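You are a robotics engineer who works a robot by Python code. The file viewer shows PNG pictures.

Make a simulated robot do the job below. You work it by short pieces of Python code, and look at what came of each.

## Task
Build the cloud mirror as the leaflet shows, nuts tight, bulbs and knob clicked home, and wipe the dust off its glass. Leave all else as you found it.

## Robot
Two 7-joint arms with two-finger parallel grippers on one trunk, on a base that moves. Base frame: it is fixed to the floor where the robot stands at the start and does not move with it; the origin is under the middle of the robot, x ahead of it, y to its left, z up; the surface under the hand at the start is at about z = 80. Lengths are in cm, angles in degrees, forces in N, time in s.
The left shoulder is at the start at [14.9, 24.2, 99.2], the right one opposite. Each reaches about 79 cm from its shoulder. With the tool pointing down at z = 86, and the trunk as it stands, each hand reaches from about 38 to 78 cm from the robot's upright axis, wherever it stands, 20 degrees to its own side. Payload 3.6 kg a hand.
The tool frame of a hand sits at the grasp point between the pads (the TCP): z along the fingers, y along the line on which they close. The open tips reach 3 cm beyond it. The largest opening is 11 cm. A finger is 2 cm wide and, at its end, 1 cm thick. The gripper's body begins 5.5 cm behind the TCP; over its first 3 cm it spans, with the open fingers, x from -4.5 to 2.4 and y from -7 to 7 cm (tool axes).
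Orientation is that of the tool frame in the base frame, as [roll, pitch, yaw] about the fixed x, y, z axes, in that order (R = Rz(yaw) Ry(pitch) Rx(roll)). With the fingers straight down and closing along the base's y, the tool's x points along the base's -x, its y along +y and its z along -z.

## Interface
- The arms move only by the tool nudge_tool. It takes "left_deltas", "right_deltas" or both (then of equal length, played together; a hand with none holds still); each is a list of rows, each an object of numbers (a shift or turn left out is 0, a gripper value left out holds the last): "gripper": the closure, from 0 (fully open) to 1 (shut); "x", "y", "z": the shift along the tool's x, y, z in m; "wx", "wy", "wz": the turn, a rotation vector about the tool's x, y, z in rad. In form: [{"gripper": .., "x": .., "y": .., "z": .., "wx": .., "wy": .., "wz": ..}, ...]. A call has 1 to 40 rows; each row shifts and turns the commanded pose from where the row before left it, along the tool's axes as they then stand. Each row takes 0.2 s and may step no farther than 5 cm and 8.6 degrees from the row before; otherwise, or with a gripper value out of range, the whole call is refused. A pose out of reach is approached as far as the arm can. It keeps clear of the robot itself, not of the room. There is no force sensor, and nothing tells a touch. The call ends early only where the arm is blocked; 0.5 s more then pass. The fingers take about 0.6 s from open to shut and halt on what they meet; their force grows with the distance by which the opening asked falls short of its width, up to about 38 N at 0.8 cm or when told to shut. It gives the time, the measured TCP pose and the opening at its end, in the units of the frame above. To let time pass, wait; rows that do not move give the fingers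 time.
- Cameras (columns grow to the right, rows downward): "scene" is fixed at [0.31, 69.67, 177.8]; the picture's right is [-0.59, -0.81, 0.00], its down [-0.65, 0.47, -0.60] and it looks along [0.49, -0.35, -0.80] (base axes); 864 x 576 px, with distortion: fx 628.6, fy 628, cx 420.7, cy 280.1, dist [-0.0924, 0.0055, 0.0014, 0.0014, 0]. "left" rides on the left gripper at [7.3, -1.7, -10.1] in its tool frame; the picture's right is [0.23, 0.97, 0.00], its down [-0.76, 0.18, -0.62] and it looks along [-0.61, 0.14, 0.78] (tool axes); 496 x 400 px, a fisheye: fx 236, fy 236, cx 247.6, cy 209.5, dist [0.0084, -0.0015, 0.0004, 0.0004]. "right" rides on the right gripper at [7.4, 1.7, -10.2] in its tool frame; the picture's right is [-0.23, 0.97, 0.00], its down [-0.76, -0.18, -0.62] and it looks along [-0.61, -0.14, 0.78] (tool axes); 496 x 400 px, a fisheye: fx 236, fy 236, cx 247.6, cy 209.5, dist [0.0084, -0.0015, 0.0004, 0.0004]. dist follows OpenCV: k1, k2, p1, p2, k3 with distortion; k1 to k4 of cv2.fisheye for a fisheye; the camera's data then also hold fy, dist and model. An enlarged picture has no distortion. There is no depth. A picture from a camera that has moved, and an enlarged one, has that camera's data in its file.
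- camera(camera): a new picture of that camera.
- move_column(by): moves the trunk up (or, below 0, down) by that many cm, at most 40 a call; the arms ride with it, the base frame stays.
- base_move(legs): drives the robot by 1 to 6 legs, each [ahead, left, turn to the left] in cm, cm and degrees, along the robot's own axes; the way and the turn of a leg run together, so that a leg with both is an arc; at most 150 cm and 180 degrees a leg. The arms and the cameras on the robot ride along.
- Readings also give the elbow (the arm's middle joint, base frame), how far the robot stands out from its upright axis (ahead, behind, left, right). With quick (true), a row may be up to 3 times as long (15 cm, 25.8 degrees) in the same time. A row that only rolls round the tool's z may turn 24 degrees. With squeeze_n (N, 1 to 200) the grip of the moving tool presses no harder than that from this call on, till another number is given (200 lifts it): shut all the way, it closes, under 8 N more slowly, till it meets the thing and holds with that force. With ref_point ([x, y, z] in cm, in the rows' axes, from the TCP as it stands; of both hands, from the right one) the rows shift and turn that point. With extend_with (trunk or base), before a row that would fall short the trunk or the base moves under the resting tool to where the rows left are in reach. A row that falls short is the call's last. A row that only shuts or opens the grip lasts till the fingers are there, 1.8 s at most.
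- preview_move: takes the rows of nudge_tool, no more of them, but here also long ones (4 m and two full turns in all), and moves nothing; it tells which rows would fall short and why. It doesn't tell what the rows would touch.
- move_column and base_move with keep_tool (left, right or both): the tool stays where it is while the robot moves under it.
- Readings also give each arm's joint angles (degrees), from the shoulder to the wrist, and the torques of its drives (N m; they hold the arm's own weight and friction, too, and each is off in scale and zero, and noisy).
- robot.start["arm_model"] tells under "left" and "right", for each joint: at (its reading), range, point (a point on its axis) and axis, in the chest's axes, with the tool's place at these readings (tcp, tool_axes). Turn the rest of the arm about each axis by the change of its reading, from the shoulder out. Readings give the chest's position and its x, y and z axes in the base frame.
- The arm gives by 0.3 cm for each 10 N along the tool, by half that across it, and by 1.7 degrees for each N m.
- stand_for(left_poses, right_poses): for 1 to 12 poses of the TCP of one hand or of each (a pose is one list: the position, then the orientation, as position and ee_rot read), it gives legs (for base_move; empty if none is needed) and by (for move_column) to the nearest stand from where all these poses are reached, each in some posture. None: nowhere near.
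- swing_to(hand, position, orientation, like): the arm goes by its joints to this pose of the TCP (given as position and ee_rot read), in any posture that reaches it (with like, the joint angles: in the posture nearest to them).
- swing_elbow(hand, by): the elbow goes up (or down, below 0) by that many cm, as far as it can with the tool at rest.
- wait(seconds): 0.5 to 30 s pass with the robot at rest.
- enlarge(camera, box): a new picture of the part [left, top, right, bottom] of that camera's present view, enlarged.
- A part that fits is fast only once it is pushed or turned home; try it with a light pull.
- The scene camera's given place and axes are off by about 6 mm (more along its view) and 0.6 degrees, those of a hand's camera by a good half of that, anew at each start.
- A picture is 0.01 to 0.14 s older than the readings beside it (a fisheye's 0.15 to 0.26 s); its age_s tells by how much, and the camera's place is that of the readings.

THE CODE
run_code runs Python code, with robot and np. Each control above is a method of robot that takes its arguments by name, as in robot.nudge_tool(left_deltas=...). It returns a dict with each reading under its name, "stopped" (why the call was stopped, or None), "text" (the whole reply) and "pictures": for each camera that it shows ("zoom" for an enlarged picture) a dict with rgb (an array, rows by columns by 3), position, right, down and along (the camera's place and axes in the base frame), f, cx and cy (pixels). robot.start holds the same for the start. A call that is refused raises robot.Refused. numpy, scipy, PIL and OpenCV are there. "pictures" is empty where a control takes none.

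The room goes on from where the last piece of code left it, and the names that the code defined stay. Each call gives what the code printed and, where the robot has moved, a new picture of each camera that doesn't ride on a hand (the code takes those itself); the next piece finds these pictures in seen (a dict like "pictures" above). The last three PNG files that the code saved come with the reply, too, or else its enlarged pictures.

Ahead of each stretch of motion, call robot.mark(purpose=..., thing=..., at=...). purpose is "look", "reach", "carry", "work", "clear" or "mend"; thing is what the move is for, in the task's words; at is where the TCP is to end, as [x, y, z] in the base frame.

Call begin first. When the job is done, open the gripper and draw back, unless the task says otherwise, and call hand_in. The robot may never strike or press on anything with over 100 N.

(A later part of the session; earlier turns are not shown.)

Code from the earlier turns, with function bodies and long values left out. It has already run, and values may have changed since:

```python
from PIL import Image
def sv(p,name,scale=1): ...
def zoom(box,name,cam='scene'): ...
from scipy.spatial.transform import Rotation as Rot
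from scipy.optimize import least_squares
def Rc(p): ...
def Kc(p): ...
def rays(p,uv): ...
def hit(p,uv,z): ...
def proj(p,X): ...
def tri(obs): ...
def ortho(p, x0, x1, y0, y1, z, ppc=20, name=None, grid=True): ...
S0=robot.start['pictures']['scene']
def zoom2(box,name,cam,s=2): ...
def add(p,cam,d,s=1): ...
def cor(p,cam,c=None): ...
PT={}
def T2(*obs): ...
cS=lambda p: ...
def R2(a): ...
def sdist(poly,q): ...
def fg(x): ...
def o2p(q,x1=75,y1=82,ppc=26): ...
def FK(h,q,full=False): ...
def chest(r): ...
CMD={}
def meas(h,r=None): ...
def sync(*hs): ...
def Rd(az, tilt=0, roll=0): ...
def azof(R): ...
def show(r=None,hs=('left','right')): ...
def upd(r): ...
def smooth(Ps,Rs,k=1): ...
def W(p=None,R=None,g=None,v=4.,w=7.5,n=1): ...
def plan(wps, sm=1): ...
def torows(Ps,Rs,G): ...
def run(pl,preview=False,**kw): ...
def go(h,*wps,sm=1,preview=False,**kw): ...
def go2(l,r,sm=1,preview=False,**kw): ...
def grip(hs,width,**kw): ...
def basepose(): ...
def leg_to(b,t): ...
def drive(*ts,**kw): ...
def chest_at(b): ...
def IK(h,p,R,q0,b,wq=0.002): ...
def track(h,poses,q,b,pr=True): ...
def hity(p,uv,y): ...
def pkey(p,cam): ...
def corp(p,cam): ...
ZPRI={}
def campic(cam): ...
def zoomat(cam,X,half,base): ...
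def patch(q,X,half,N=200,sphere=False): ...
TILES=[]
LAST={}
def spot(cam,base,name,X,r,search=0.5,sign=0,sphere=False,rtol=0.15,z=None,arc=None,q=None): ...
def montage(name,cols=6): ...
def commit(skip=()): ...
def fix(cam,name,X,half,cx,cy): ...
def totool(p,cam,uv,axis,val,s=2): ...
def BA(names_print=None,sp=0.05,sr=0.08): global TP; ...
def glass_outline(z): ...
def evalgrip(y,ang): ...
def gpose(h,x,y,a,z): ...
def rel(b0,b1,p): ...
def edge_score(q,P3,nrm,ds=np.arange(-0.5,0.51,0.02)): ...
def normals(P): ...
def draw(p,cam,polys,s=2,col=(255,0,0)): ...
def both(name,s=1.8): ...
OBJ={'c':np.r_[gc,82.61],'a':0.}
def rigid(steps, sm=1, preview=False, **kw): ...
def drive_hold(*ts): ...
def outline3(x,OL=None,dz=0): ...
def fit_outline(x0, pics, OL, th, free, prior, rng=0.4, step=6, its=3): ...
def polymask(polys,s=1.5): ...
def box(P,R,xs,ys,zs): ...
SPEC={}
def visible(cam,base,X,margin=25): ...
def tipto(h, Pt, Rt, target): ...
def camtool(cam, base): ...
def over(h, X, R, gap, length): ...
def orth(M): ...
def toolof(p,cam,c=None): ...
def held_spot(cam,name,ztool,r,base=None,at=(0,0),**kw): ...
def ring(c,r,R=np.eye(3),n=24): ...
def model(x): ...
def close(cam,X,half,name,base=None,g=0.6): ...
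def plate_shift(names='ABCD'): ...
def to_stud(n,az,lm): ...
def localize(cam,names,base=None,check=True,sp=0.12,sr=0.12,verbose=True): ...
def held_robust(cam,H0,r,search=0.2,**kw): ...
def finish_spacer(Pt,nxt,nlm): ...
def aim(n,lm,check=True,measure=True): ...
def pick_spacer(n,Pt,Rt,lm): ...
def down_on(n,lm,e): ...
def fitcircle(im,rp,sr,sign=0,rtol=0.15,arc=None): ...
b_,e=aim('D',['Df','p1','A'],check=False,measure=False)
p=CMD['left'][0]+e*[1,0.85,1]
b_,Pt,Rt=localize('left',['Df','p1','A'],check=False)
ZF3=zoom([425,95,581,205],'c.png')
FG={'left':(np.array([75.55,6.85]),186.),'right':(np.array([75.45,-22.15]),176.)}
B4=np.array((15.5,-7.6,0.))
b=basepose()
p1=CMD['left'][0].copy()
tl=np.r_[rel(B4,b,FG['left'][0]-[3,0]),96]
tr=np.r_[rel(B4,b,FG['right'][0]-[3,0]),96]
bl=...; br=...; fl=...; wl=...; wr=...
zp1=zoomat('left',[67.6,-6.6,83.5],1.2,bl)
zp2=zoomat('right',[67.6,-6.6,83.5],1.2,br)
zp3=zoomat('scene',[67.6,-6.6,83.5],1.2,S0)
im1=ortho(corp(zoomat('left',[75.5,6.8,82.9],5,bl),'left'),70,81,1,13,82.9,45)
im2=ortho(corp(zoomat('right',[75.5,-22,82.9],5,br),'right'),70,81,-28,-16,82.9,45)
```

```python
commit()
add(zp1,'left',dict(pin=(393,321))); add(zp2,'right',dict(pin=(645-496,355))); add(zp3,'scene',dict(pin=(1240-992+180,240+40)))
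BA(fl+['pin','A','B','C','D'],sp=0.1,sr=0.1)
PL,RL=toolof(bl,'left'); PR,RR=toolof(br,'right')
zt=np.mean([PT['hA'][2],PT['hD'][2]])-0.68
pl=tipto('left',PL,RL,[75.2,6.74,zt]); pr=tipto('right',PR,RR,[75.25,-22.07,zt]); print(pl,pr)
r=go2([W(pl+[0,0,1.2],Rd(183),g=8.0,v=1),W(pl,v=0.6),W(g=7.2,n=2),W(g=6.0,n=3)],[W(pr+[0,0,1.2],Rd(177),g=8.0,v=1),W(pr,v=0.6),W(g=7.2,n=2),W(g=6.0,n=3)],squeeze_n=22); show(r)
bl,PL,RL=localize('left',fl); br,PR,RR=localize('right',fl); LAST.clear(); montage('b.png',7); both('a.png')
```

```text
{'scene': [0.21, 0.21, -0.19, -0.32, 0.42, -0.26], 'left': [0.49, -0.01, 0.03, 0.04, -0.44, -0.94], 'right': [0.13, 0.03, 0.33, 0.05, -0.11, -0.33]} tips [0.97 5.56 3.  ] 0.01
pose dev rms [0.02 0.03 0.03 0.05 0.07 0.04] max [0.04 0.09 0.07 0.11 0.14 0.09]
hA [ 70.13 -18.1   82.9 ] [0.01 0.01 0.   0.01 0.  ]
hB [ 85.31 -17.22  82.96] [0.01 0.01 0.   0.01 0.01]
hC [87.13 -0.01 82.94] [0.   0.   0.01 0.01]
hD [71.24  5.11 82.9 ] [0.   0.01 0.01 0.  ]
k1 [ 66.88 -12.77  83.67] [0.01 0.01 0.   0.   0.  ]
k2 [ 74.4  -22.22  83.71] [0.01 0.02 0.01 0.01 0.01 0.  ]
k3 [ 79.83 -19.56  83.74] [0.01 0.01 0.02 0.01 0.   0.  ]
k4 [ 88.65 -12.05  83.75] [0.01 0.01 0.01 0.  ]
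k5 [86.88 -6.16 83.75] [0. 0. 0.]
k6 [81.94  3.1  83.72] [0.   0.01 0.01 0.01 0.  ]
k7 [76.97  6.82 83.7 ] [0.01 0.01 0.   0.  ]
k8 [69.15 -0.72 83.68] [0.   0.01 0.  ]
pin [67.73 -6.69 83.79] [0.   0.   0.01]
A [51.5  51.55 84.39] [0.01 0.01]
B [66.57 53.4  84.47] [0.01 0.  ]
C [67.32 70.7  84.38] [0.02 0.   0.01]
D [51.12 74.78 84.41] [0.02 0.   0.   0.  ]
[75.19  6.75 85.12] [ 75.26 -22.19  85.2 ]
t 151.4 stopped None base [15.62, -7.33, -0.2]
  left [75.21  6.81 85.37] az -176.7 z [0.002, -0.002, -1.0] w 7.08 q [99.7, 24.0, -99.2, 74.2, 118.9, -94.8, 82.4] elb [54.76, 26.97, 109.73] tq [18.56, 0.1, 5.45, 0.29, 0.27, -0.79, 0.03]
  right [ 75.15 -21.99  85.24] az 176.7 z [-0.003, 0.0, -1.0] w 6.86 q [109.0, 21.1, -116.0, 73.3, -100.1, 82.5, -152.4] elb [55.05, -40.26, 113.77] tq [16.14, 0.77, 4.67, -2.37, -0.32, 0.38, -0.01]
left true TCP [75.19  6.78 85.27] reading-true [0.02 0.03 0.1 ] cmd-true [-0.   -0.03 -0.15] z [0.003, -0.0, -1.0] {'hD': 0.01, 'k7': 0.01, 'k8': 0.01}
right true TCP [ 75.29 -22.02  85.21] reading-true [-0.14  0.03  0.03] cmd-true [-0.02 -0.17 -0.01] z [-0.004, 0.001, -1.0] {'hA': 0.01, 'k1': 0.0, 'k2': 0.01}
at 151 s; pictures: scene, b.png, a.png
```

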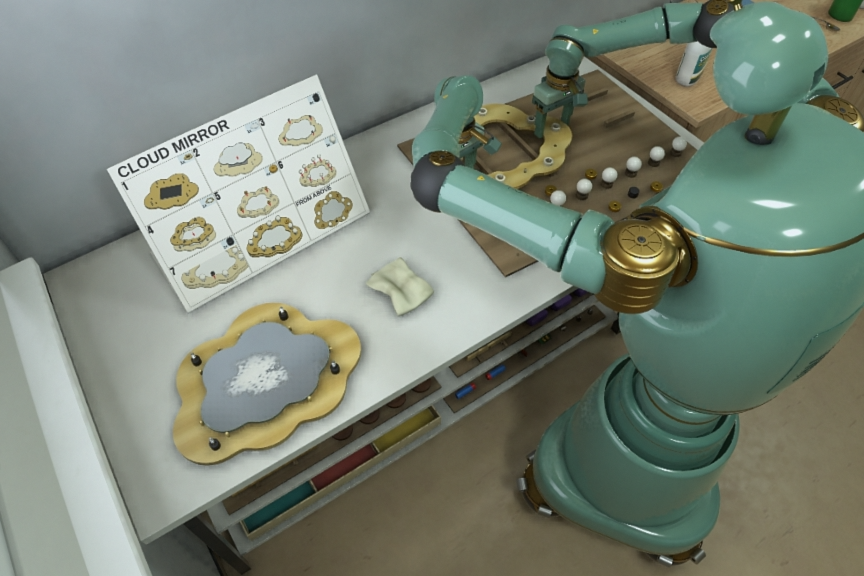

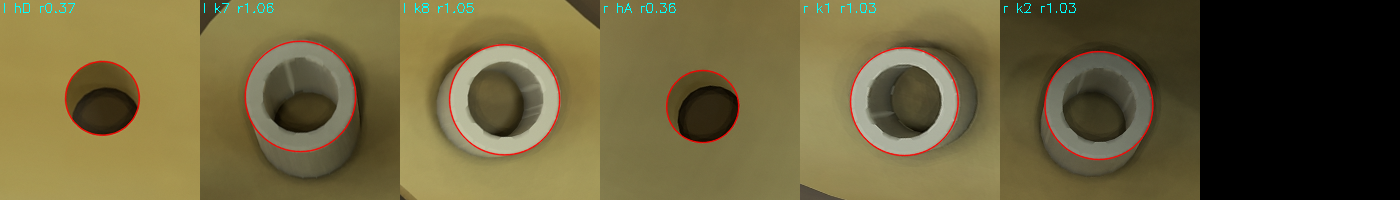

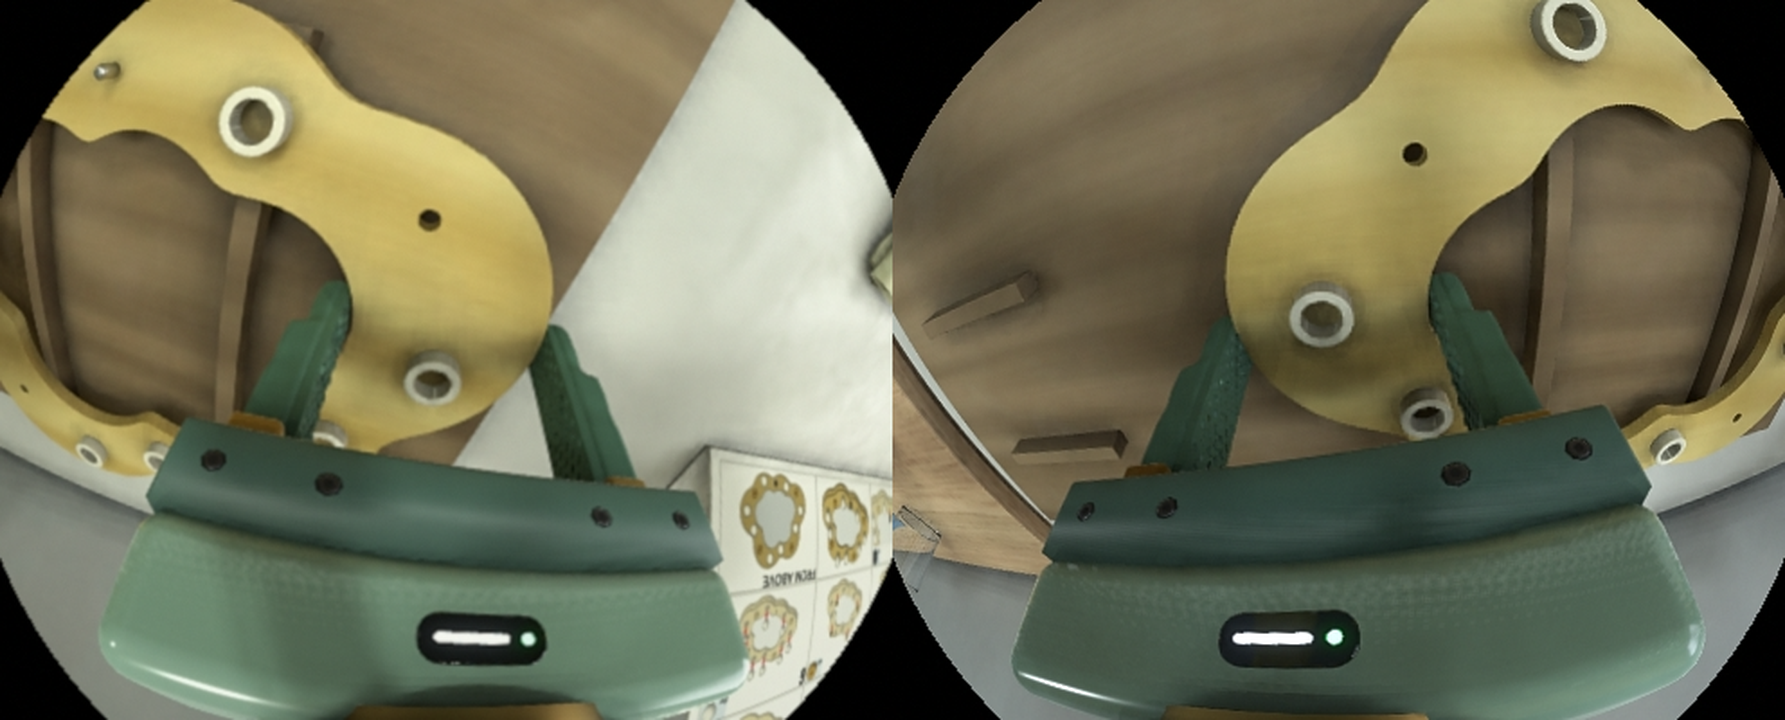

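```python
fc=np.array([75.2,-7.65,82.92])
FM={n:np.r_[PT[n][:2]-fc[:2],0 if n[0]=='h' else (0.8 if n[0]=='k' else 0.88)] for n in fl+['pin']}
def fpt(x,n): return x[:3]+Rot.from_euler('zyx',x[3:6],degrees=True).apply(FM[n])
s=least_squares(lambda x:np.concatenate([fpt(np.r_[x[:2],0,x[2],0,0],'h'+n)[:2]-PT[n][:2] for n in 'ABCD']),[56,62,3.6]); FT=s.x; print('target',FT,s.fun)
OBJ['c'],OBJ['a']=fc.copy(),0.
robot.mark(purpose='carry',thing='frame',at=[56.8,47.8,85.6])
r=rigid([(fc+[0,0,2.5],0,0.6,5)]); show(r)
def frame_spots(cam,x,names,base=None,search=None):
    base=campic(cam) if base is None else base; out=[]
    for n in names:
        X=fpt(x,n); kw=dict(SPEC[n])
        if search: kw['search']=search
        if spot(cam,base,n,X,**kw) is not None: out.append(LAST.pop((cam,n)))
    return out
def frame_fit(x0,obs,prior=(1,1,.3,2,2,2)):
    Q=[corp(o[0],o[1]) for o in obs]; D=[rays(q,o[3])[0] for q,o in zip(Q,obs)]
    def f(x,raw=False):
        e=np.array([np.cross(d,fpt(x,o[2])-q['position']) for q,d,o in zip(Q,D,obs)])
        return np.linalg.norm(e,axis=1) if raw else np.r_[e.ravel()/0.02,(x-x0)/np.array(prior)]
    x=least_squares(f,x0,loss='cauchy',f_scale=2).x; print('frame',x,f(x,True).round(2)); return x
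x0=np.r_[OBJ['c'],0,0,0]
xl=frame_fit(x0,frame_spots('left',x0,['hD','k7','k8','k4','hB'])); xr=frame_fit(x0,frame_spots('right',x0,['hA','k1','k2','k6','hC']))
montage('b.png',5); both('a.png')
```

```text
target [55.89 62.3   3.66] [-0.01  0.    0.02 -0.   -0.01 -0.01 -0.    0.01]
t 153.1 stopped None base [15.62, -7.33, -0.2]
  left [75.11  6.65 87.66] az -176.7 z [-0.002, -0.004, -1.0] w 7.09 q [102.1, 24.5, -98.8, 75.2, 121.9, -97.4, 83.6] elb [54.74, 27.21, 110.87] tq [19.31, 0.68, 5.14, -0.53, -0.19, -1.12, -0.06]
  right [ 75.15 -22.31  87.76] az 176.7 z [-0.005, -0.001, -1.0] w 6.86 q [111.9, 21.5, -115.8, 74.4, -99.3, 85.2, -153.3] elb [54.72, -40.71, 115.33] tq [17.64, 1.7, 5.29, -2.87, -0.56, 0.33, -0.04]
frame [75.22 -7.75 85.32  0.04  0.08 -0.3 ] [0.   0.   0.   0.01 0.01]
frame [75.15 -7.74 85.31 -0.11  0.01 -0.38] [0. 0. 0. 0.]
at 153 s; pictures: scene, b.png, a.png
```

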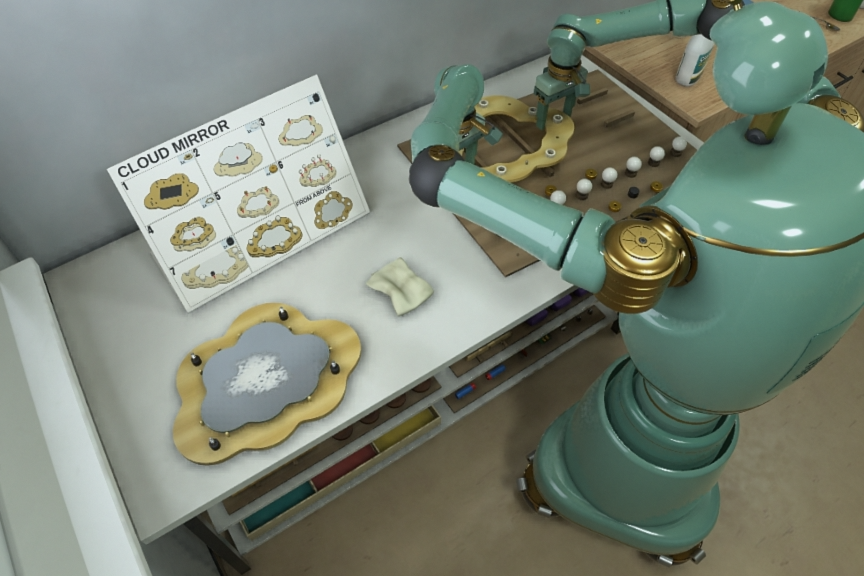

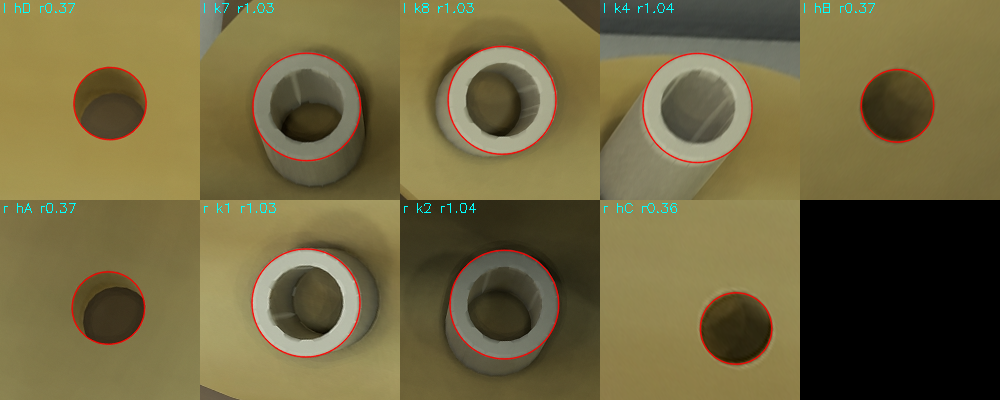

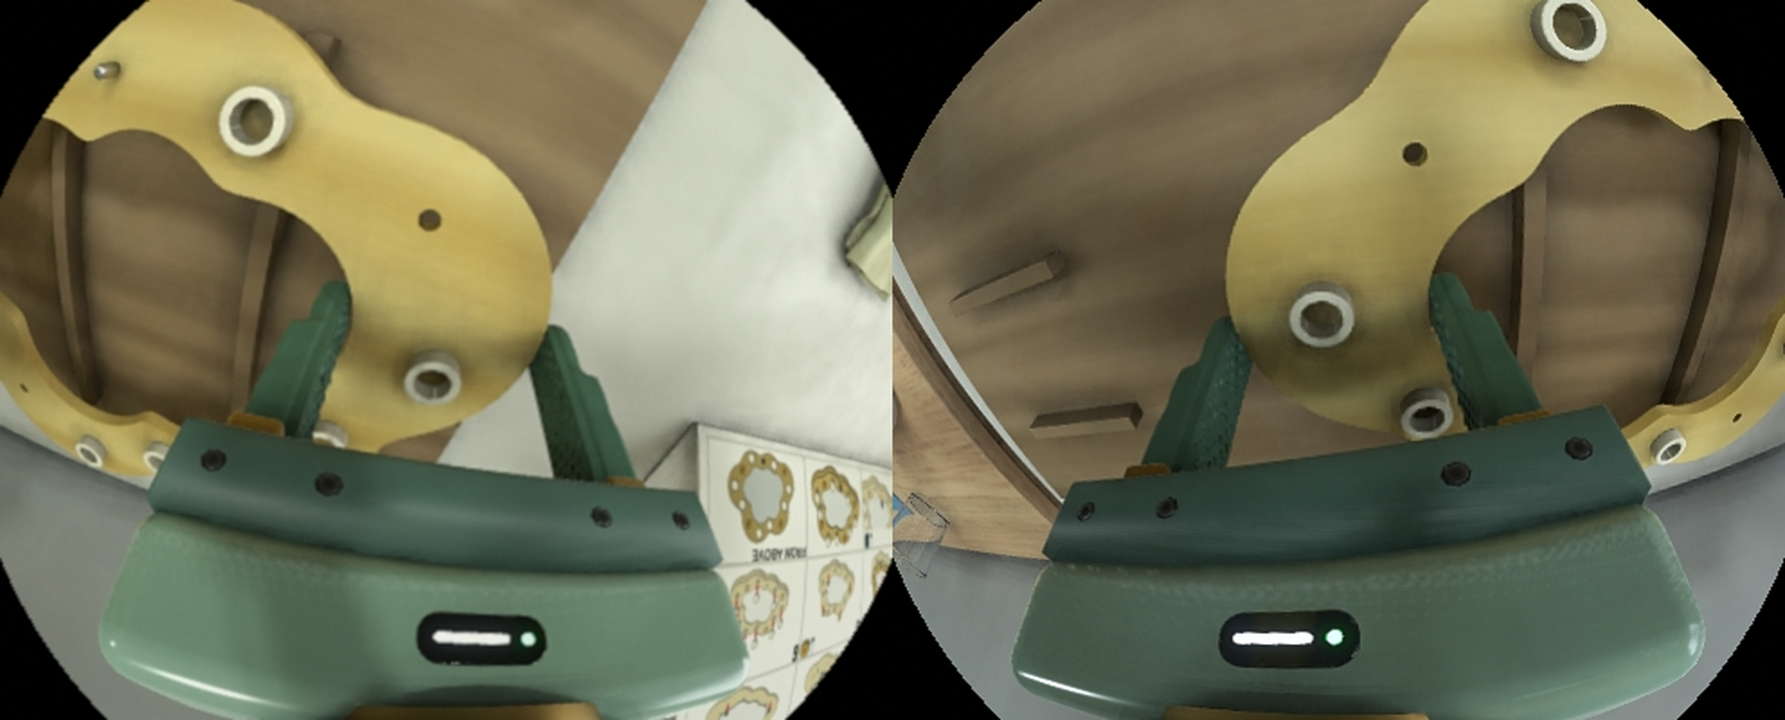

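```python
steps=[(fc+[0,0,6],0,1.5,5),(np.array([62.5,1.5,89.3]),-8,2.5,4)]
if 'every row' in rigid(steps,sm=2,preview=True):
    r=rigid(steps,sm=2)
    B5=np.array((13.5,21.5,15.)); r=drive_hold(B5); show(r); print(OBJ)
    steps=[(np.r_[FT[:2],88.5],FT[2],2.5,4),(np.r_[FT[:2],86.6],FT[2],0.8,4)]
    print(rigid(steps,sm=2,preview=True))
    for h in ('left','right'):
        Rz=Rot.from_euler('z',FT[2]-OBJ['a'],degrees=True).as_matrix()
        track(h,[(np.r_[FT[:2],z]+Rz@(CMD[h][0]-OBJ['c']),Rz@CMD[h][1]) for z in (88,83.3)],np.array(r[h+'_joint angles']),basepose())
```

```text
preview 14 every row is in reach
t 158.7 stopped None base [13.15, 21.02, 14.8]
  left [54.54 56.14 91.47] az -169.3 z [-0.001, -0.004, -1.0] w 7.09 q [108.6, 50.5, -99.6, 110.0, 123.5, -101.2, 86.2] elb [32.04, 73.99, 113.6] tq [14.86, 0.09, 6.38, -0.08, -0.18, -1.12, -0.29]
  right [58.37 27.6  91.43] az -176.2 z [-0.003, -0.004, -1.0] w 6.88 q [118.1, 20.1, -109.7, 107.6, -104.5, 86.1, -110.6] elb [59.45, -0.11, 118.51] tq [14.06, 1.2, 5.95, -0.95, -0.16, 0.51, -0.31]
{'c': array([56.56, 41.87, 89.3 ]), 'a': np.float64(7.150000000000034)}
preview 16 every row is in reach
every row is in reach
left [54.96 76.67 90.2 ] az-173 err 0.00 [ 103.   62.  -95.   83.  123. -103.   45.] elb [ 26.  77. 111.] j5 [ 36.  79. 111.]
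left [54.96 76.67 85.5 ] az-173 err 0.00 [ 97.  61. -95.  82. 118. -96.  41.] elb [ 26.  77. 110.] j5 [ 36.  79. 108.]
right [56.88 47.8  90.28] az-179 err 0.00 [ 110.  -18. -106.   58. -102.   93. -120.] elb [ 53.  20. 114.] j5 [ 56.  29. 113.]
right [56.88 47.8  85.58] az-179 err 0.00 [ 104.  -19. -108.   56. -105.   90. -119.] elb [ 53.  20. 111.] j5 [ 56.  29. 109.]
at 159 s; pictures: scene
```

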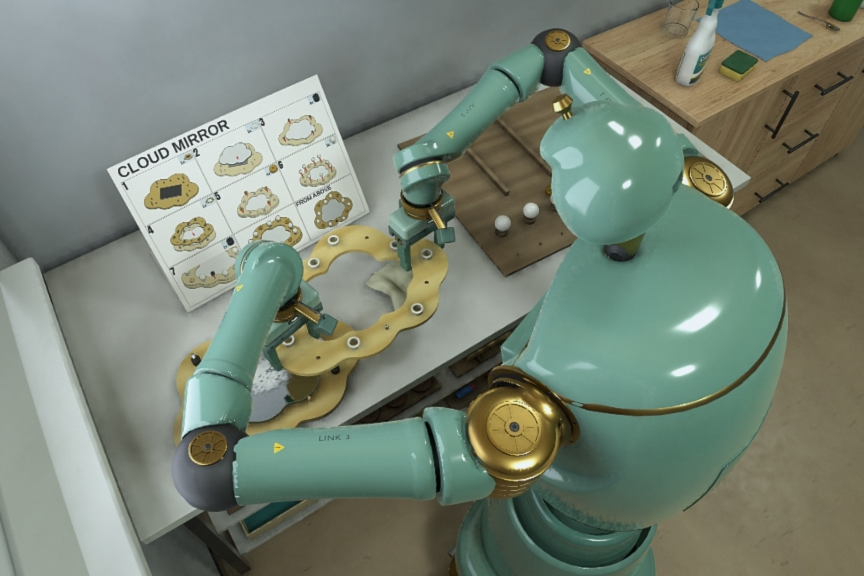

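```python
steps=[(np.r_[FT[:2],88.3],FT[2],2.5,4),(np.r_[FT[:2],86.1],FT[2],0.7,4)]
r=rigid(steps,sm=2); show(r)
def frame_all(x0,sn=('hA','hB','hC','hD','k1','k2','k3','k4','k5','k6','k7','k8')):
    xl=frame_fit(x0,frame_spots('left',x0,['hD','k7','k8','k4','hB'])); xr=frame_fit(x0,frame_spots('right',x0,['hA','k1','k2','k6','hC']))
    TILES.clear(); x1=(xl+xr)/2
    so=frame_spots('scene',x1,sn); xs=frame_fit(x1,so,prior=(1,1,.05,2,.15,.15))
    print('hole-stud',{n:(fpt(xs,'h'+n)-PT[n]).round(2).tolist() for n in 'ABCD'})
    return xs
xf=frame_all(np.r_[OBJ['c'],OBJ['a'],0,0]); montage('b.png',6); both('a.png'); zoom([160,280,390,470],'c.png')
```

```text
t 162.3 stopped None base [13.16, 20.98, 14.8]
  left [54.77 76.65 88.38] az -172.3 z [-0.003, -0.007, -1.0] w 7.09 q [99.7, 63.0, -93.6, 83.7, 120.9, -100.9, 44.8] elb [25.82, 76.94, 110.51] tq [13.89, -0.8, 6.4, 1.13, 0.41, -0.49, -0.23]
  right [56.89 47.99 88.15] az -179.2 z [-0.005, -0.002, -1.0] w 6.86 q [108.4, -19.2, -109.1, 57.1, -99.8, 90.4, -119.5] elb [53.11, 19.69, 113.67] tq [15.14, 1.91, 5.67, -2.82, -0.27, 0.03, 0.24]
frame [55.67 62.33 86.03  4.18  1.51 -0.88] [0.01 0.04 0.03 0.03 0.02]
frame [55.79 62.29 85.88  4.13  0.56 -0.06] [0. 0. 0. 0.]
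frame [55.73 62.31 85.91  4.18  0.77 -0.05] [0.01 0.02 0.02 0.01 0.01 0.02 0.34 0.   0.02 0.36 0.28 0.02]
hole-stud {'A': [-0.07, -0.03, 1.58], 'B': [-0.06, 0.1, 1.3], 'C': [-0.25, 0.1, 1.37], 'D': [-0.27, -0.02, 1.55]}
at 162 s; pictures: scene, b.png, a.png, c.png
```

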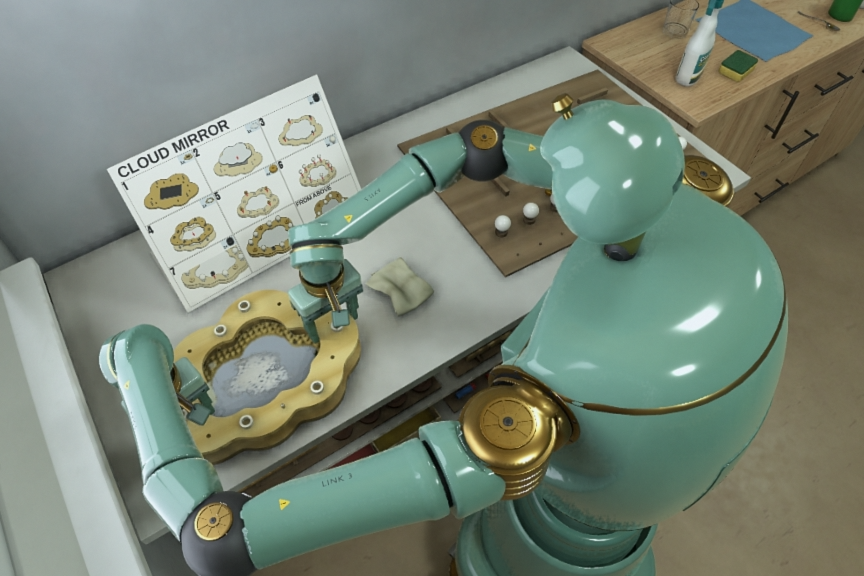

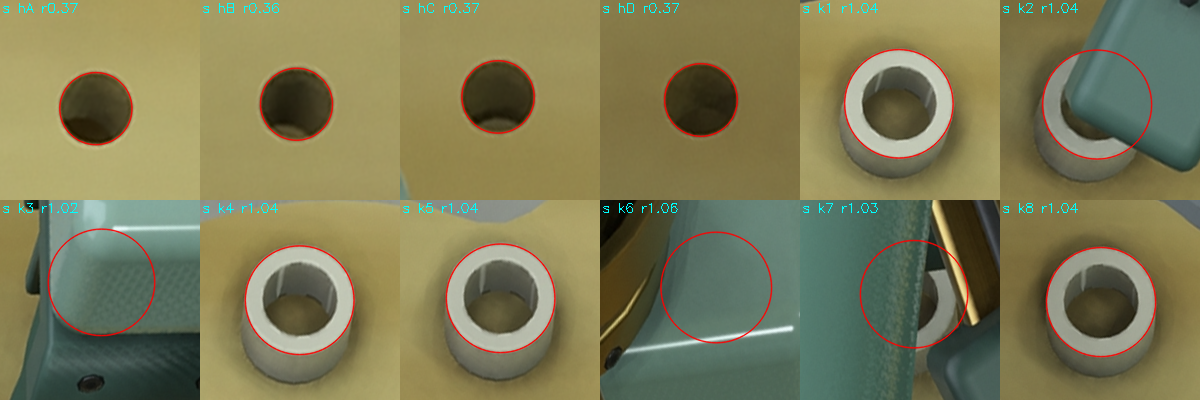

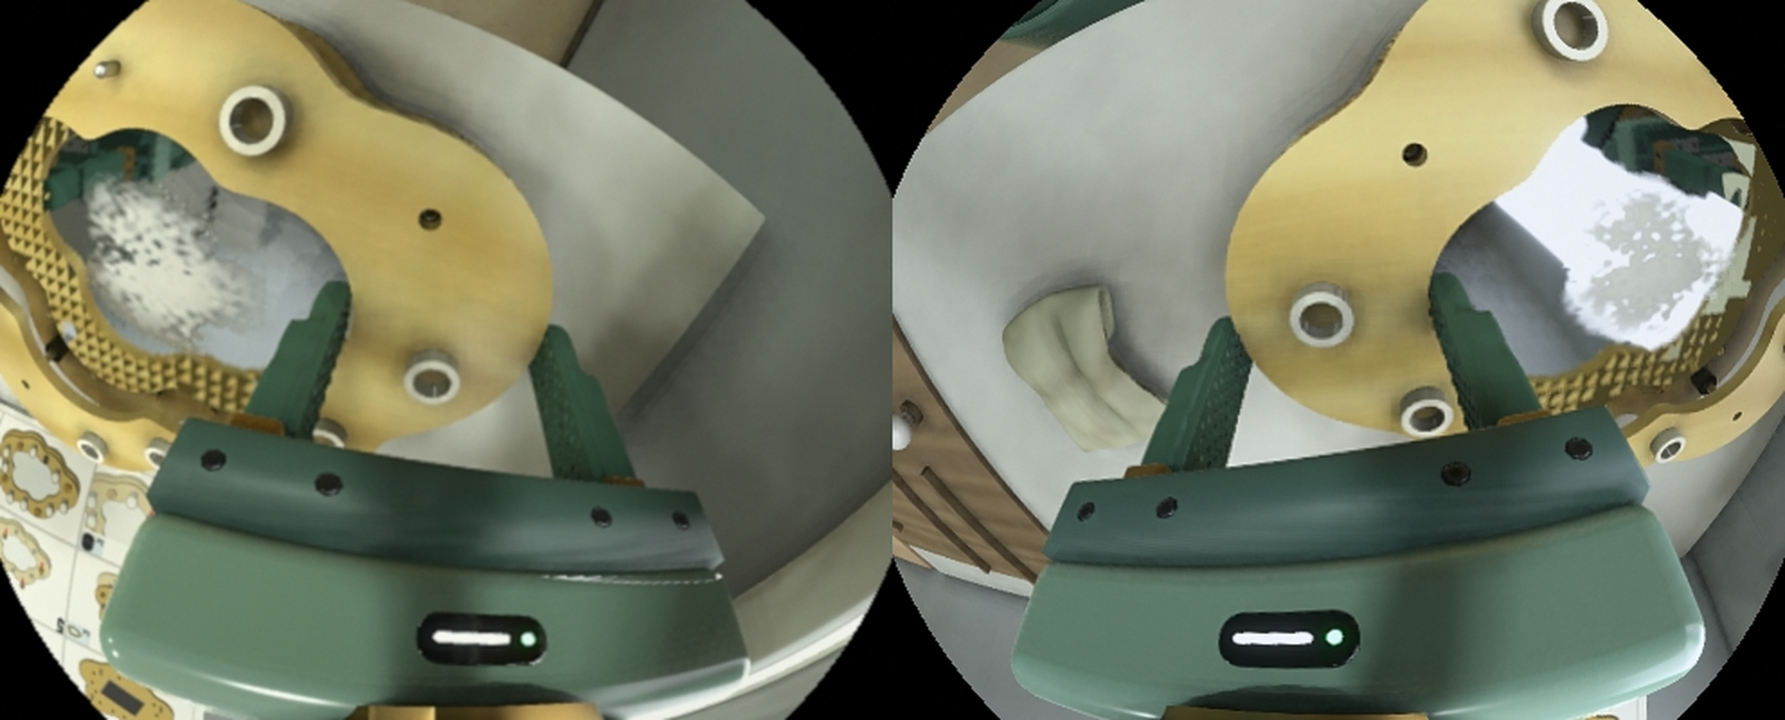

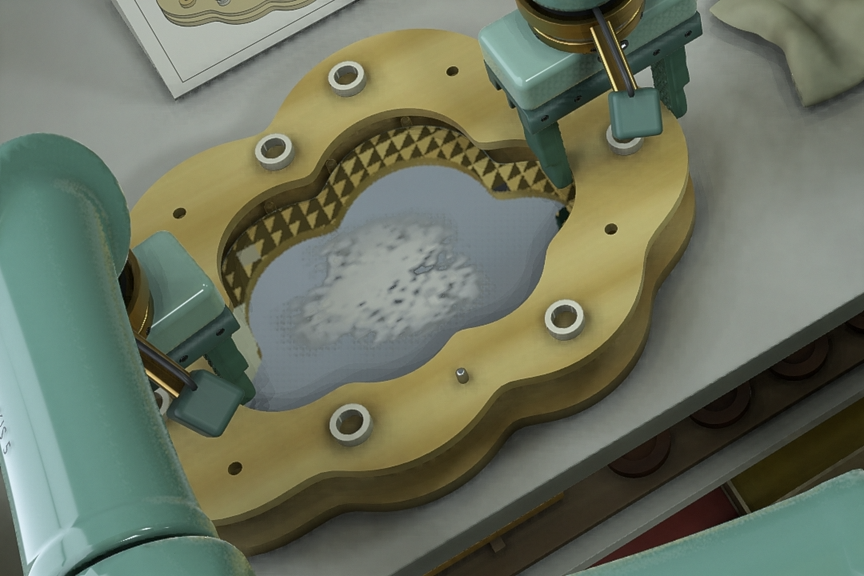

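```python
r=rigid([(OBJ['c']+[0.16,-0.01,-0.2],OBJ['a']-0.52,0.1,0.25)]); show(r)
xf=frame_all(xf+[0.16,0,-0.2,-0.52,0,0],sn=('hA','hB','hC','hD','k1','k4','k5','k8')); TILES.clear()
def through(name):
    ims=[]
    for cam,n in (('left','D'),('right','A')):
        b=campic(cam); z=zoomat(cam,fpt(xf,'h'+n),0.7,b); im,_,_=patch(corp(z,cam),fpt(xf,'h'+n),0.7,400); ims.append(np.clip((im/255.)**.55*255,0,255).astype('uint8'))
    for n in 'ABCD':
        z=zoomat('scene',fpt(xf,'h'+n),0.7,S0); im,_,_=patch(corp(z,'scene'),fpt(xf,'h'+n),0.7,400); ims.append(np.clip((im/255.)**.55*255,0,255).astype('uint8'))
    Image.fromarray(np.vstack([np.hstack(ims[:3]),np.hstack(ims[3:])])).save(name)
through('a.png')
```

```text
t 163.7 stopped None base [13.16, 20.98, 14.8]
  left [55.   76.89 87.91] az -172.9 z [0.003, -0.007, -1.0] w 7.09 q [99.1, 62.4, -93.5, 82.9, 120.6, -100.4, 43.8] elb [26.35, 76.43, 110.23] tq [14.84, -0.5, 6.01, 1.07, 0.2, -0.72, -0.17]
  right [56.86 47.87 87.87] az -179.8 z [-0.009, -0.004, -1.0] w 6.86 q [108.0, -19.3, -109.3, 56.8, -99.8, 90.3, -119.1] elb [53.22, 20.0, 113.6] tq [14.96, 1.96, 5.38, -2.98, -0.23, 0.11, 0.18]
frame [56.02 62.29 85.47  3.68  0.99 -0.06] [0.01 0.01 0.   0.   0.  ]
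frame [55.91 62.29 85.58  3.71  0.75 -0.21] [0. 0. 0. 0.]
frame [55.94 62.3  85.52  3.62  0.78 -0.15] [0.01 0.   0.02 0.   0.01 0.   0.03 0.01]
hole-stud {'A': [0.03, 0.0, 1.22], 'B': [0.06, -0.02, 0.93], 'C': [0.04, -0.02, 0.97], 'D': [0.06, 0.01, 1.15]}
at 164 s; pictures: scene, a.png
```

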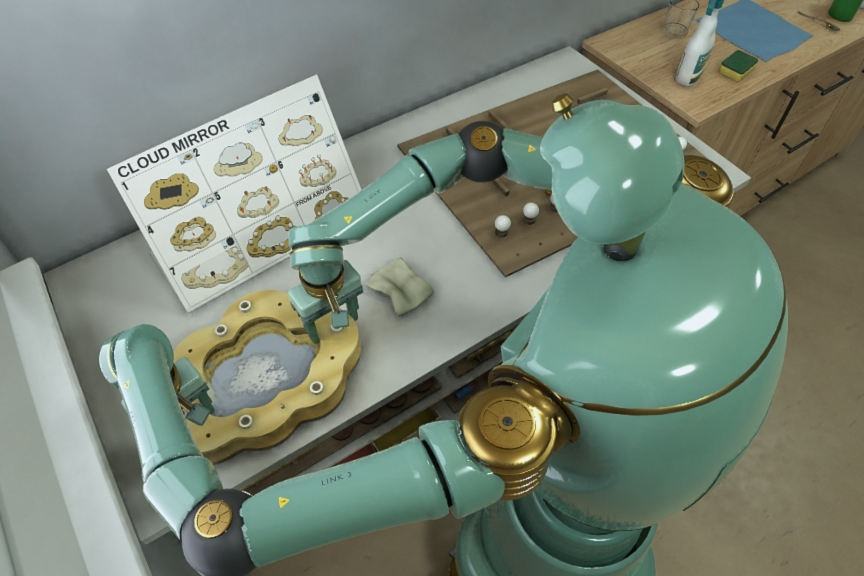

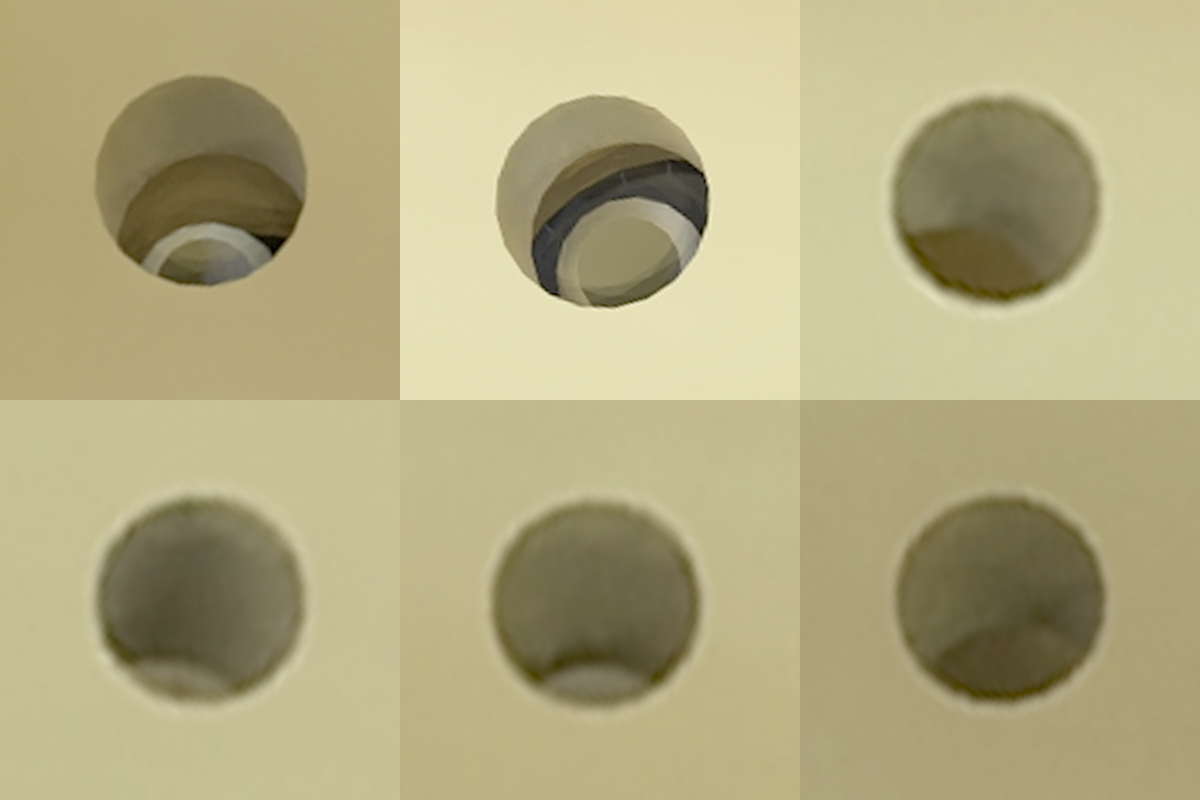

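```python
robot.mark(purpose='carry',thing='frame onto the studs',at=[56.8,47.8,85.6])
r=rigid([(OBJ['c']+[-0.04,0.03,-0.85],OBJ['a'],0.2,1)]); show(r)
xf=frame_all(xf+[-0.04,0.03,-0.85,0,0,0],sn=('k1','k4','k5','k8')); TILES.clear(); through('a.png')
```

```text
t 165.2 stopped None base [13.16, 20.97, 14.8]
  left [54.89 76.71 87.2 ] az -172.7 z [0.001, -0.005, -1.0] w 7.09 q [98.1, 62.4, -93.4, 82.9, 119.6, -99.1, 43.2] elb [26.32, 76.9, 110.1] tq [14.76, -0.05, 5.97, 2.02, 0.41, -0.65, -0.24]
  right [56.84 48.01 87.11] az -179.7 z [-0.009, -0.004, -1.0] w 6.86 q [107.1, -19.5, -109.7, 56.3, -100.0, 89.7, -119.0] elb [53.02, 20.3, 112.98] tq [15.04, 1.1, 5.73, -3.37, -0.42, -0.24, 0.35]
frame [55.93 62.41 84.81  3.75  1.02 -0.09] [0.01 0.01 0.   0.   0.  ]
frame [55.88 62.26 84.77  3.78  0.75 -0.14] [0. 0. 0. 0.]
frame [55.87 62.31 84.78  3.69  0.84 -0.12] [0.01 0.01 0.01 0.01]
hole-stud {'A': [-0.02, 0.01, 0.48], 'B': [0.01, 0.01, 0.18], 'C': [-0.04, 0.0, 0.22], 'D': [-0.03, 0.02, 0.42]}
at 165 s; pictures: scene, a.png
```

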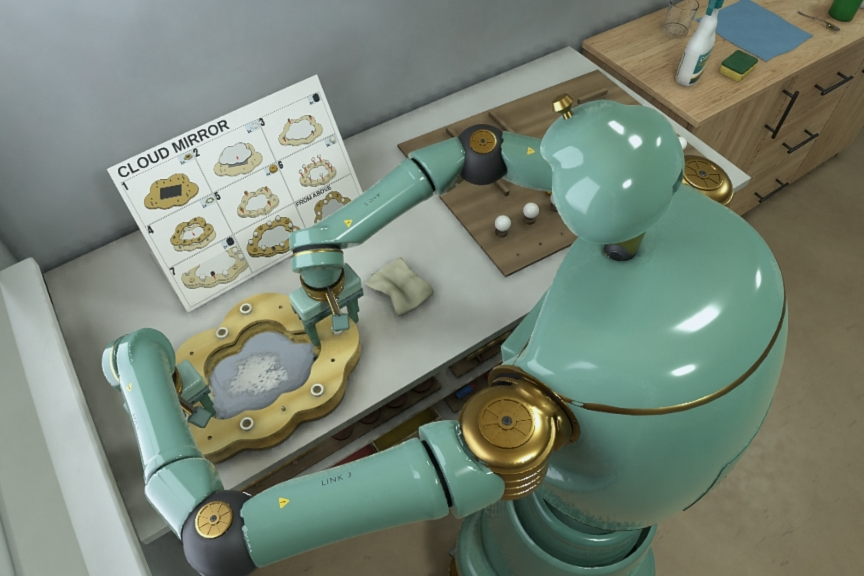

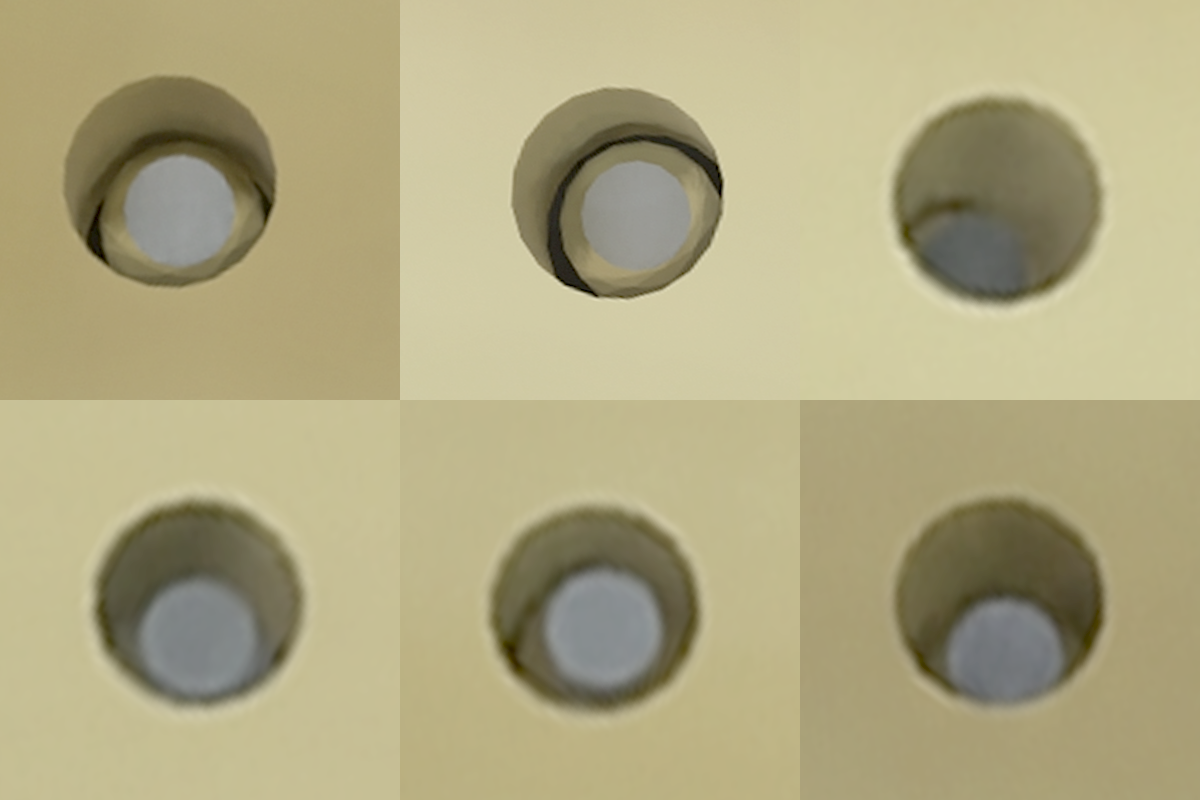

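```python
r=rigid([(OBJ['c']+[0.01,0,-1.45],OBJ['a'],0.35,1)]); show(r)
r=go2([W(g=7.8,n=3)],[W(g=7.6,n=3)],sm=0); show(r)
xf=frame_all(np.r_[xf[:2],83.3,xf[3],0,0],sn=('k1','k4','k5','k8')); TILES.clear()
zoom([160,280,390,470],'c.png')
SL=(14.7,7.3,-25); q=np.array(r['left_joint angles'])
q=track('left',[((62,40,95),Rd(170)),((63,20,93),Rd(160)),((61.1,-8.4,84),Rd(155)),((59.55,-19.35,84),Rd(165)),((49.6,-16.35,84),Rd(150)),((48.3,-28.3,84),Rd(140)),((54.9,-27.5,86),Rd(140)),((60,0,93),Rd(170)),((63,27,93),Rd(220)),((51.5,51.6,87),Rd(255)),((66.6,53.4,87),Rd(280)),((67.3,70.7,87),Rd(300)),((51.1,74.8,87),Rd(300)),((57,76.9,89),Rd(220))],q,SL)
```

```text
t 166.8 stopped None base [13.16, 20.98, 14.8]
  left [54.95 76.63 85.74] az -172.7 z [0.002, -0.005, -1.0] w 7.09 q [96.2, 62.1, -93.3, 82.3, 118.0, -96.7, 42.1] elb [26.36, 76.47, 109.34] tq [13.69, -0.62, 5.88, 1.66, 0.54, -0.57, -0.24]
  right [56.88 47.99 85.67] az -179.8 z [-0.003, -0.002, -1.0] w 6.85 q [105.5, -19.8, -110.6, 56.0, -100.8, 88.1, -118.0] elb [52.96, 20.47, 111.83] tq [14.62, 1.71, 5.61, -2.65, -0.14, 0.03, 0.28]
t 167.8 stopped None base [13.16, 20.97, 14.8]
  left [54.92 76.74 85.72] az -173.2 z [-0.005, -0.001, -1.0] w 7.76 q [96.2, 61.9, -93.5, 82.3, 117.9, -97.2, 41.9] elb [26.44, 76.56, 109.32] tq [14.95, -0.16, 6.42, 1.54, 0.39, -0.3, 0.05]
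  right [56.93 48.02 85.71] az 179.8 z [-0.004, -0.003, -1.0] w 7.57 q [105.5, -19.9, -110.6, 55.6, -100.7, 88.3, -117.8] elb [52.81, 20.17, 111.91] tq [14.05, 0.3, 5.2, -1.83, -0.06, 0.06, 0.01]
frame [55.93 62.26 83.29  3.61  0.28 -0.4 ] [0.01 0.01 0.   0.01 0.01]
frame [55.9  62.37 83.33  3.71 -0.26 -0.2 ] [0. 0. 0. 0.]
frame [55.96 62.3  83.31  3.56 -0.11 -0.24] [0.01 0.01 0.02 0.01]
hole-stud {'A': [0.04, 0.0, -1.04], 'B': [0.08, -0.03, -1.1], 'C': [0.07, -0.04, -1.08], 'D': [0.09, 0.01, -1.16]}
left [62. 40. 95.] az170 err 0.00 [  93.  113.  -78.  127.  130. -110.   65.] elb [ 38.  56. 114.] j5 [ 47.  52. 114.]
left [63. 20. 93.] az160 err 0.00 [  97.   77.  -82.  133.  127. -113.   97.] elb [ 55.  48. 111.] j5 [ 60.  39. 111.]
left [61.1 -8.4 84. ] az155 err 0.00 [  89.   21.  -89.   98.  111. -107.  111.] elb [ 64.  20. 105.] j5 [ 65.  11. 104.]
left [ 59.55 -19.35  84.  ] az165 err 0.00 [  90.   -0.  -89.   72.  112. -106.  116.] elb [ 60.  10. 105.] j5 [ 62.   0. 104.]
left [ 49.6  -16.35  84.  ] az150 err 0.00 [  90.    1.  -93.   94.  111. -106.  122.] elb [ 61.  10. 105.] j5 [ 59.   1. 104.]
left [ 48.3 -28.3  84. ] az140 err 0.27 [  89.  -22.  -90.   57.  110. -105.   97.] elb [ 52.   1. 105.] j5 [ 53.  -9. 104.]
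left [ 54.9 -27.5  86. ] az140 err 0.00 [  92.  -20.  -87.   49.  112. -108.   88.] elb [ 54.   1. 106.] j5 [ 56.  -8. 105.]
left [60.  0. 93.] az170 err 0.00 [ 108.   36.  -95.  117.  126. -104.  128.] elb [ 65.  28. 114.] j5 [ 65.  19. 113.]
left [63. 27. 93.] az-140 err 0.00 [ 108.   91.  -94.  133.  127. -111.  143.] elb [ 49.  52. 111.] j5 [ 55.  45. 112.]
left [51.5 51.6 87. ] az-105 err 0.00 [ 111.  142. -103.  127.  114. -107.  120.] elb [ 23.  54. 108.] j5 [ 32.  55. 107.]
left [66.6 53.4 87. ] az-80 err 0.00 [ 110.  113. -104.   99.  117. -100.  142.] elb [ 38.  56. 109.] j5 [ 48.  57. 108.]
left [67.3 70.7 87. ] az-60 err 0.00 [ 114.  103. -109.   50.  123.  -99.  123.] elb [ 43.  55. 110.] j5 [ 50.  62. 109.]
left [51.1 74.8 87. ] az-60 err 0.00 [ 108.  129. -100.   69.  120. -101.  116.] elb [ 29.  56. 109.] j5 [ 35.  64. 108.]
left [57.  76.9 89. ] az-140 err 0.00 [ 120.  116.  -98.   50.  115. -111.   36.] elb [ 37.  56. 108.] j5 [ 42.  64. 108.]
at 168 s; pictures: scene, c.png
```

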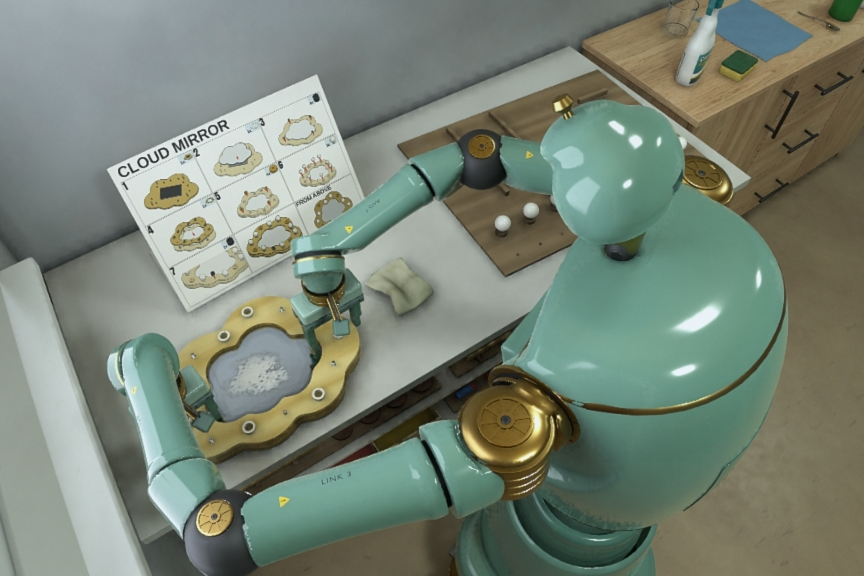

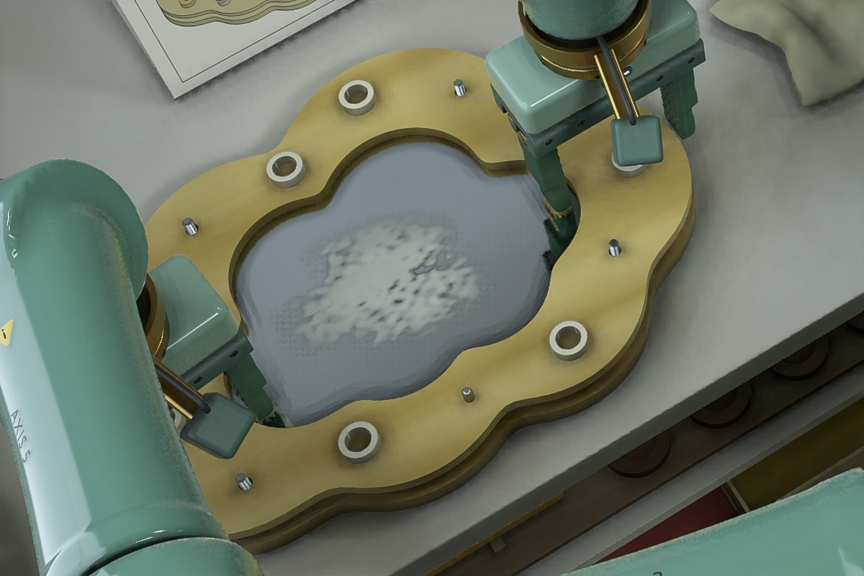

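```python
for i in range(1,9): PT['K%d'%i]=fpt(xf,'k%d'%i); SPEC['K%d'%i]=dict(SPEC['k%d'%i])
PT['PIN']=fpt(xf,'pin'); SPEC['PIN']=dict(r=0.12,sign=2,rtol=.2,search=.3)
for n in 'ABCD': PT[n+'2']=PT[n].copy(); SPEC[n+'2']=dict(SPEC[n]); ZPRI[n+'2']=(84.41,0.05)
LAST.clear(); TILES.clear()
bl,PL,RL=localize('left',['D2','K7','K8','K4','B2'],check=False); br,PR,RR=localize('right',['A2','K1','K2','K6','C2'],check=False); commit(); TILES.clear()
robot.mark(purpose='clear',thing='frame',at=[47,55,96])
SL=np.array((14.7,8.3,-22.)); b=basepose(); pL,pR=CMD['left'][0].copy(),CMD['right'][0].copy()
tl=np.r_[rel(SL,b,(62.5,8)),95]; tr=np.r_[b[:2]+R2(b[2])@[40,-38],100]
wl=[W(pL+[0,0,3.5],v=1.2),W(pL+[0,-1,8],v=2.5),W(tl,Rd(160+b[2]-SL[2]),g=3.8)]
wr=[W(pR+[0,0,3.5],v=1.2),W(pR+[0,-1,8],v=2.5),W(tr,Rd(165+b[2]),g=3.8)]
print(tl,tr)
if 'every row' in go2(wl,wr,preview=True):
    r=go2(wl,wr); robot.mark(purpose='reach',thing='nut 1',at=[61.1,-8.4,84.0]); r=drive(SL); show(r)
    for n in ['K%d'%i for i in range(1,9)]+['A2','B2','C2','D2','PIN']: Y=spot('scene',S0,n,PT[n],**SPEC[n]); print(n,(Y-PT[n])[:2],end='; ')
    montage('a.png',7); zoom([160,280,390,470],'c.png')
```

```text
left true TCP [54.9  76.72 85.61] reading-true [0.02 0.02 0.11] cmd-true [ 0.32 -0.02  0.19] z [-0.004, -0.001, -1.0] {'D2': 0.02, 'K7': 0.01, 'K8': 0.03, 'K4': 0.03, 'B2': 0.0}
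right true TCP [56.95 48.02 85.74] reading-true [-0.02 -0.   -0.03] cmd-true [-0.07 -0.21  0.14] z [-0.004, -0.004, -1.0] {'A2': 0.02, 'K1': 0.03, 'K2': 0.0, 'C2': 0.03}
[51.61 49.36 95.  ] [ 61.54  -5.55 100.  ]
preview 21 every row is in reach
t 175.6 stopped None base [14.65, 8.19, -21.7]
  left [62.61  8.26 95.05] az 160.7 z [-0.0, 0.004, -1.0] w 3.79 q [115.7, 45.1, -100.5, 119.8, 129.4, -102.1, 107.8] elb [62.23, 37.08, 116.36] tq [13.78, -1.83, 5.89, 0.35, 0.36, -0.27, 0.0]
  right [ 37.51 -41.39  99.99] az 142.5 z [-0.009, 0.003, -1.0] w 3.76 q [147.3, 80.4, -123.5, 123.2, -117.8, 117.8, -162.9] elb [9.71, -48.32, 115.78] tq [7.28, -8.61, 6.47, -1.37, -0.04, 0.09, -0.02]
K1 [-0.01  0.01]; K2 [-0.01  0.02]; K3 [0.   0.02]; K4 [-0.    0.01]; K5 [ 0.02 -0.  ]; K6 [ 0.01 -0.  ]; K7 [ 0.   -0.01]; K8 [-0.   -0.01]; A2 [-0.01  0.01]; B2 [ 0. -0.]; C2 [ 0.02 -0.01]; D2 [-0.01  0.02]; PIN [ 0.01 -0.02];
at 176 s; pictures: scene, a.png, c.png
```

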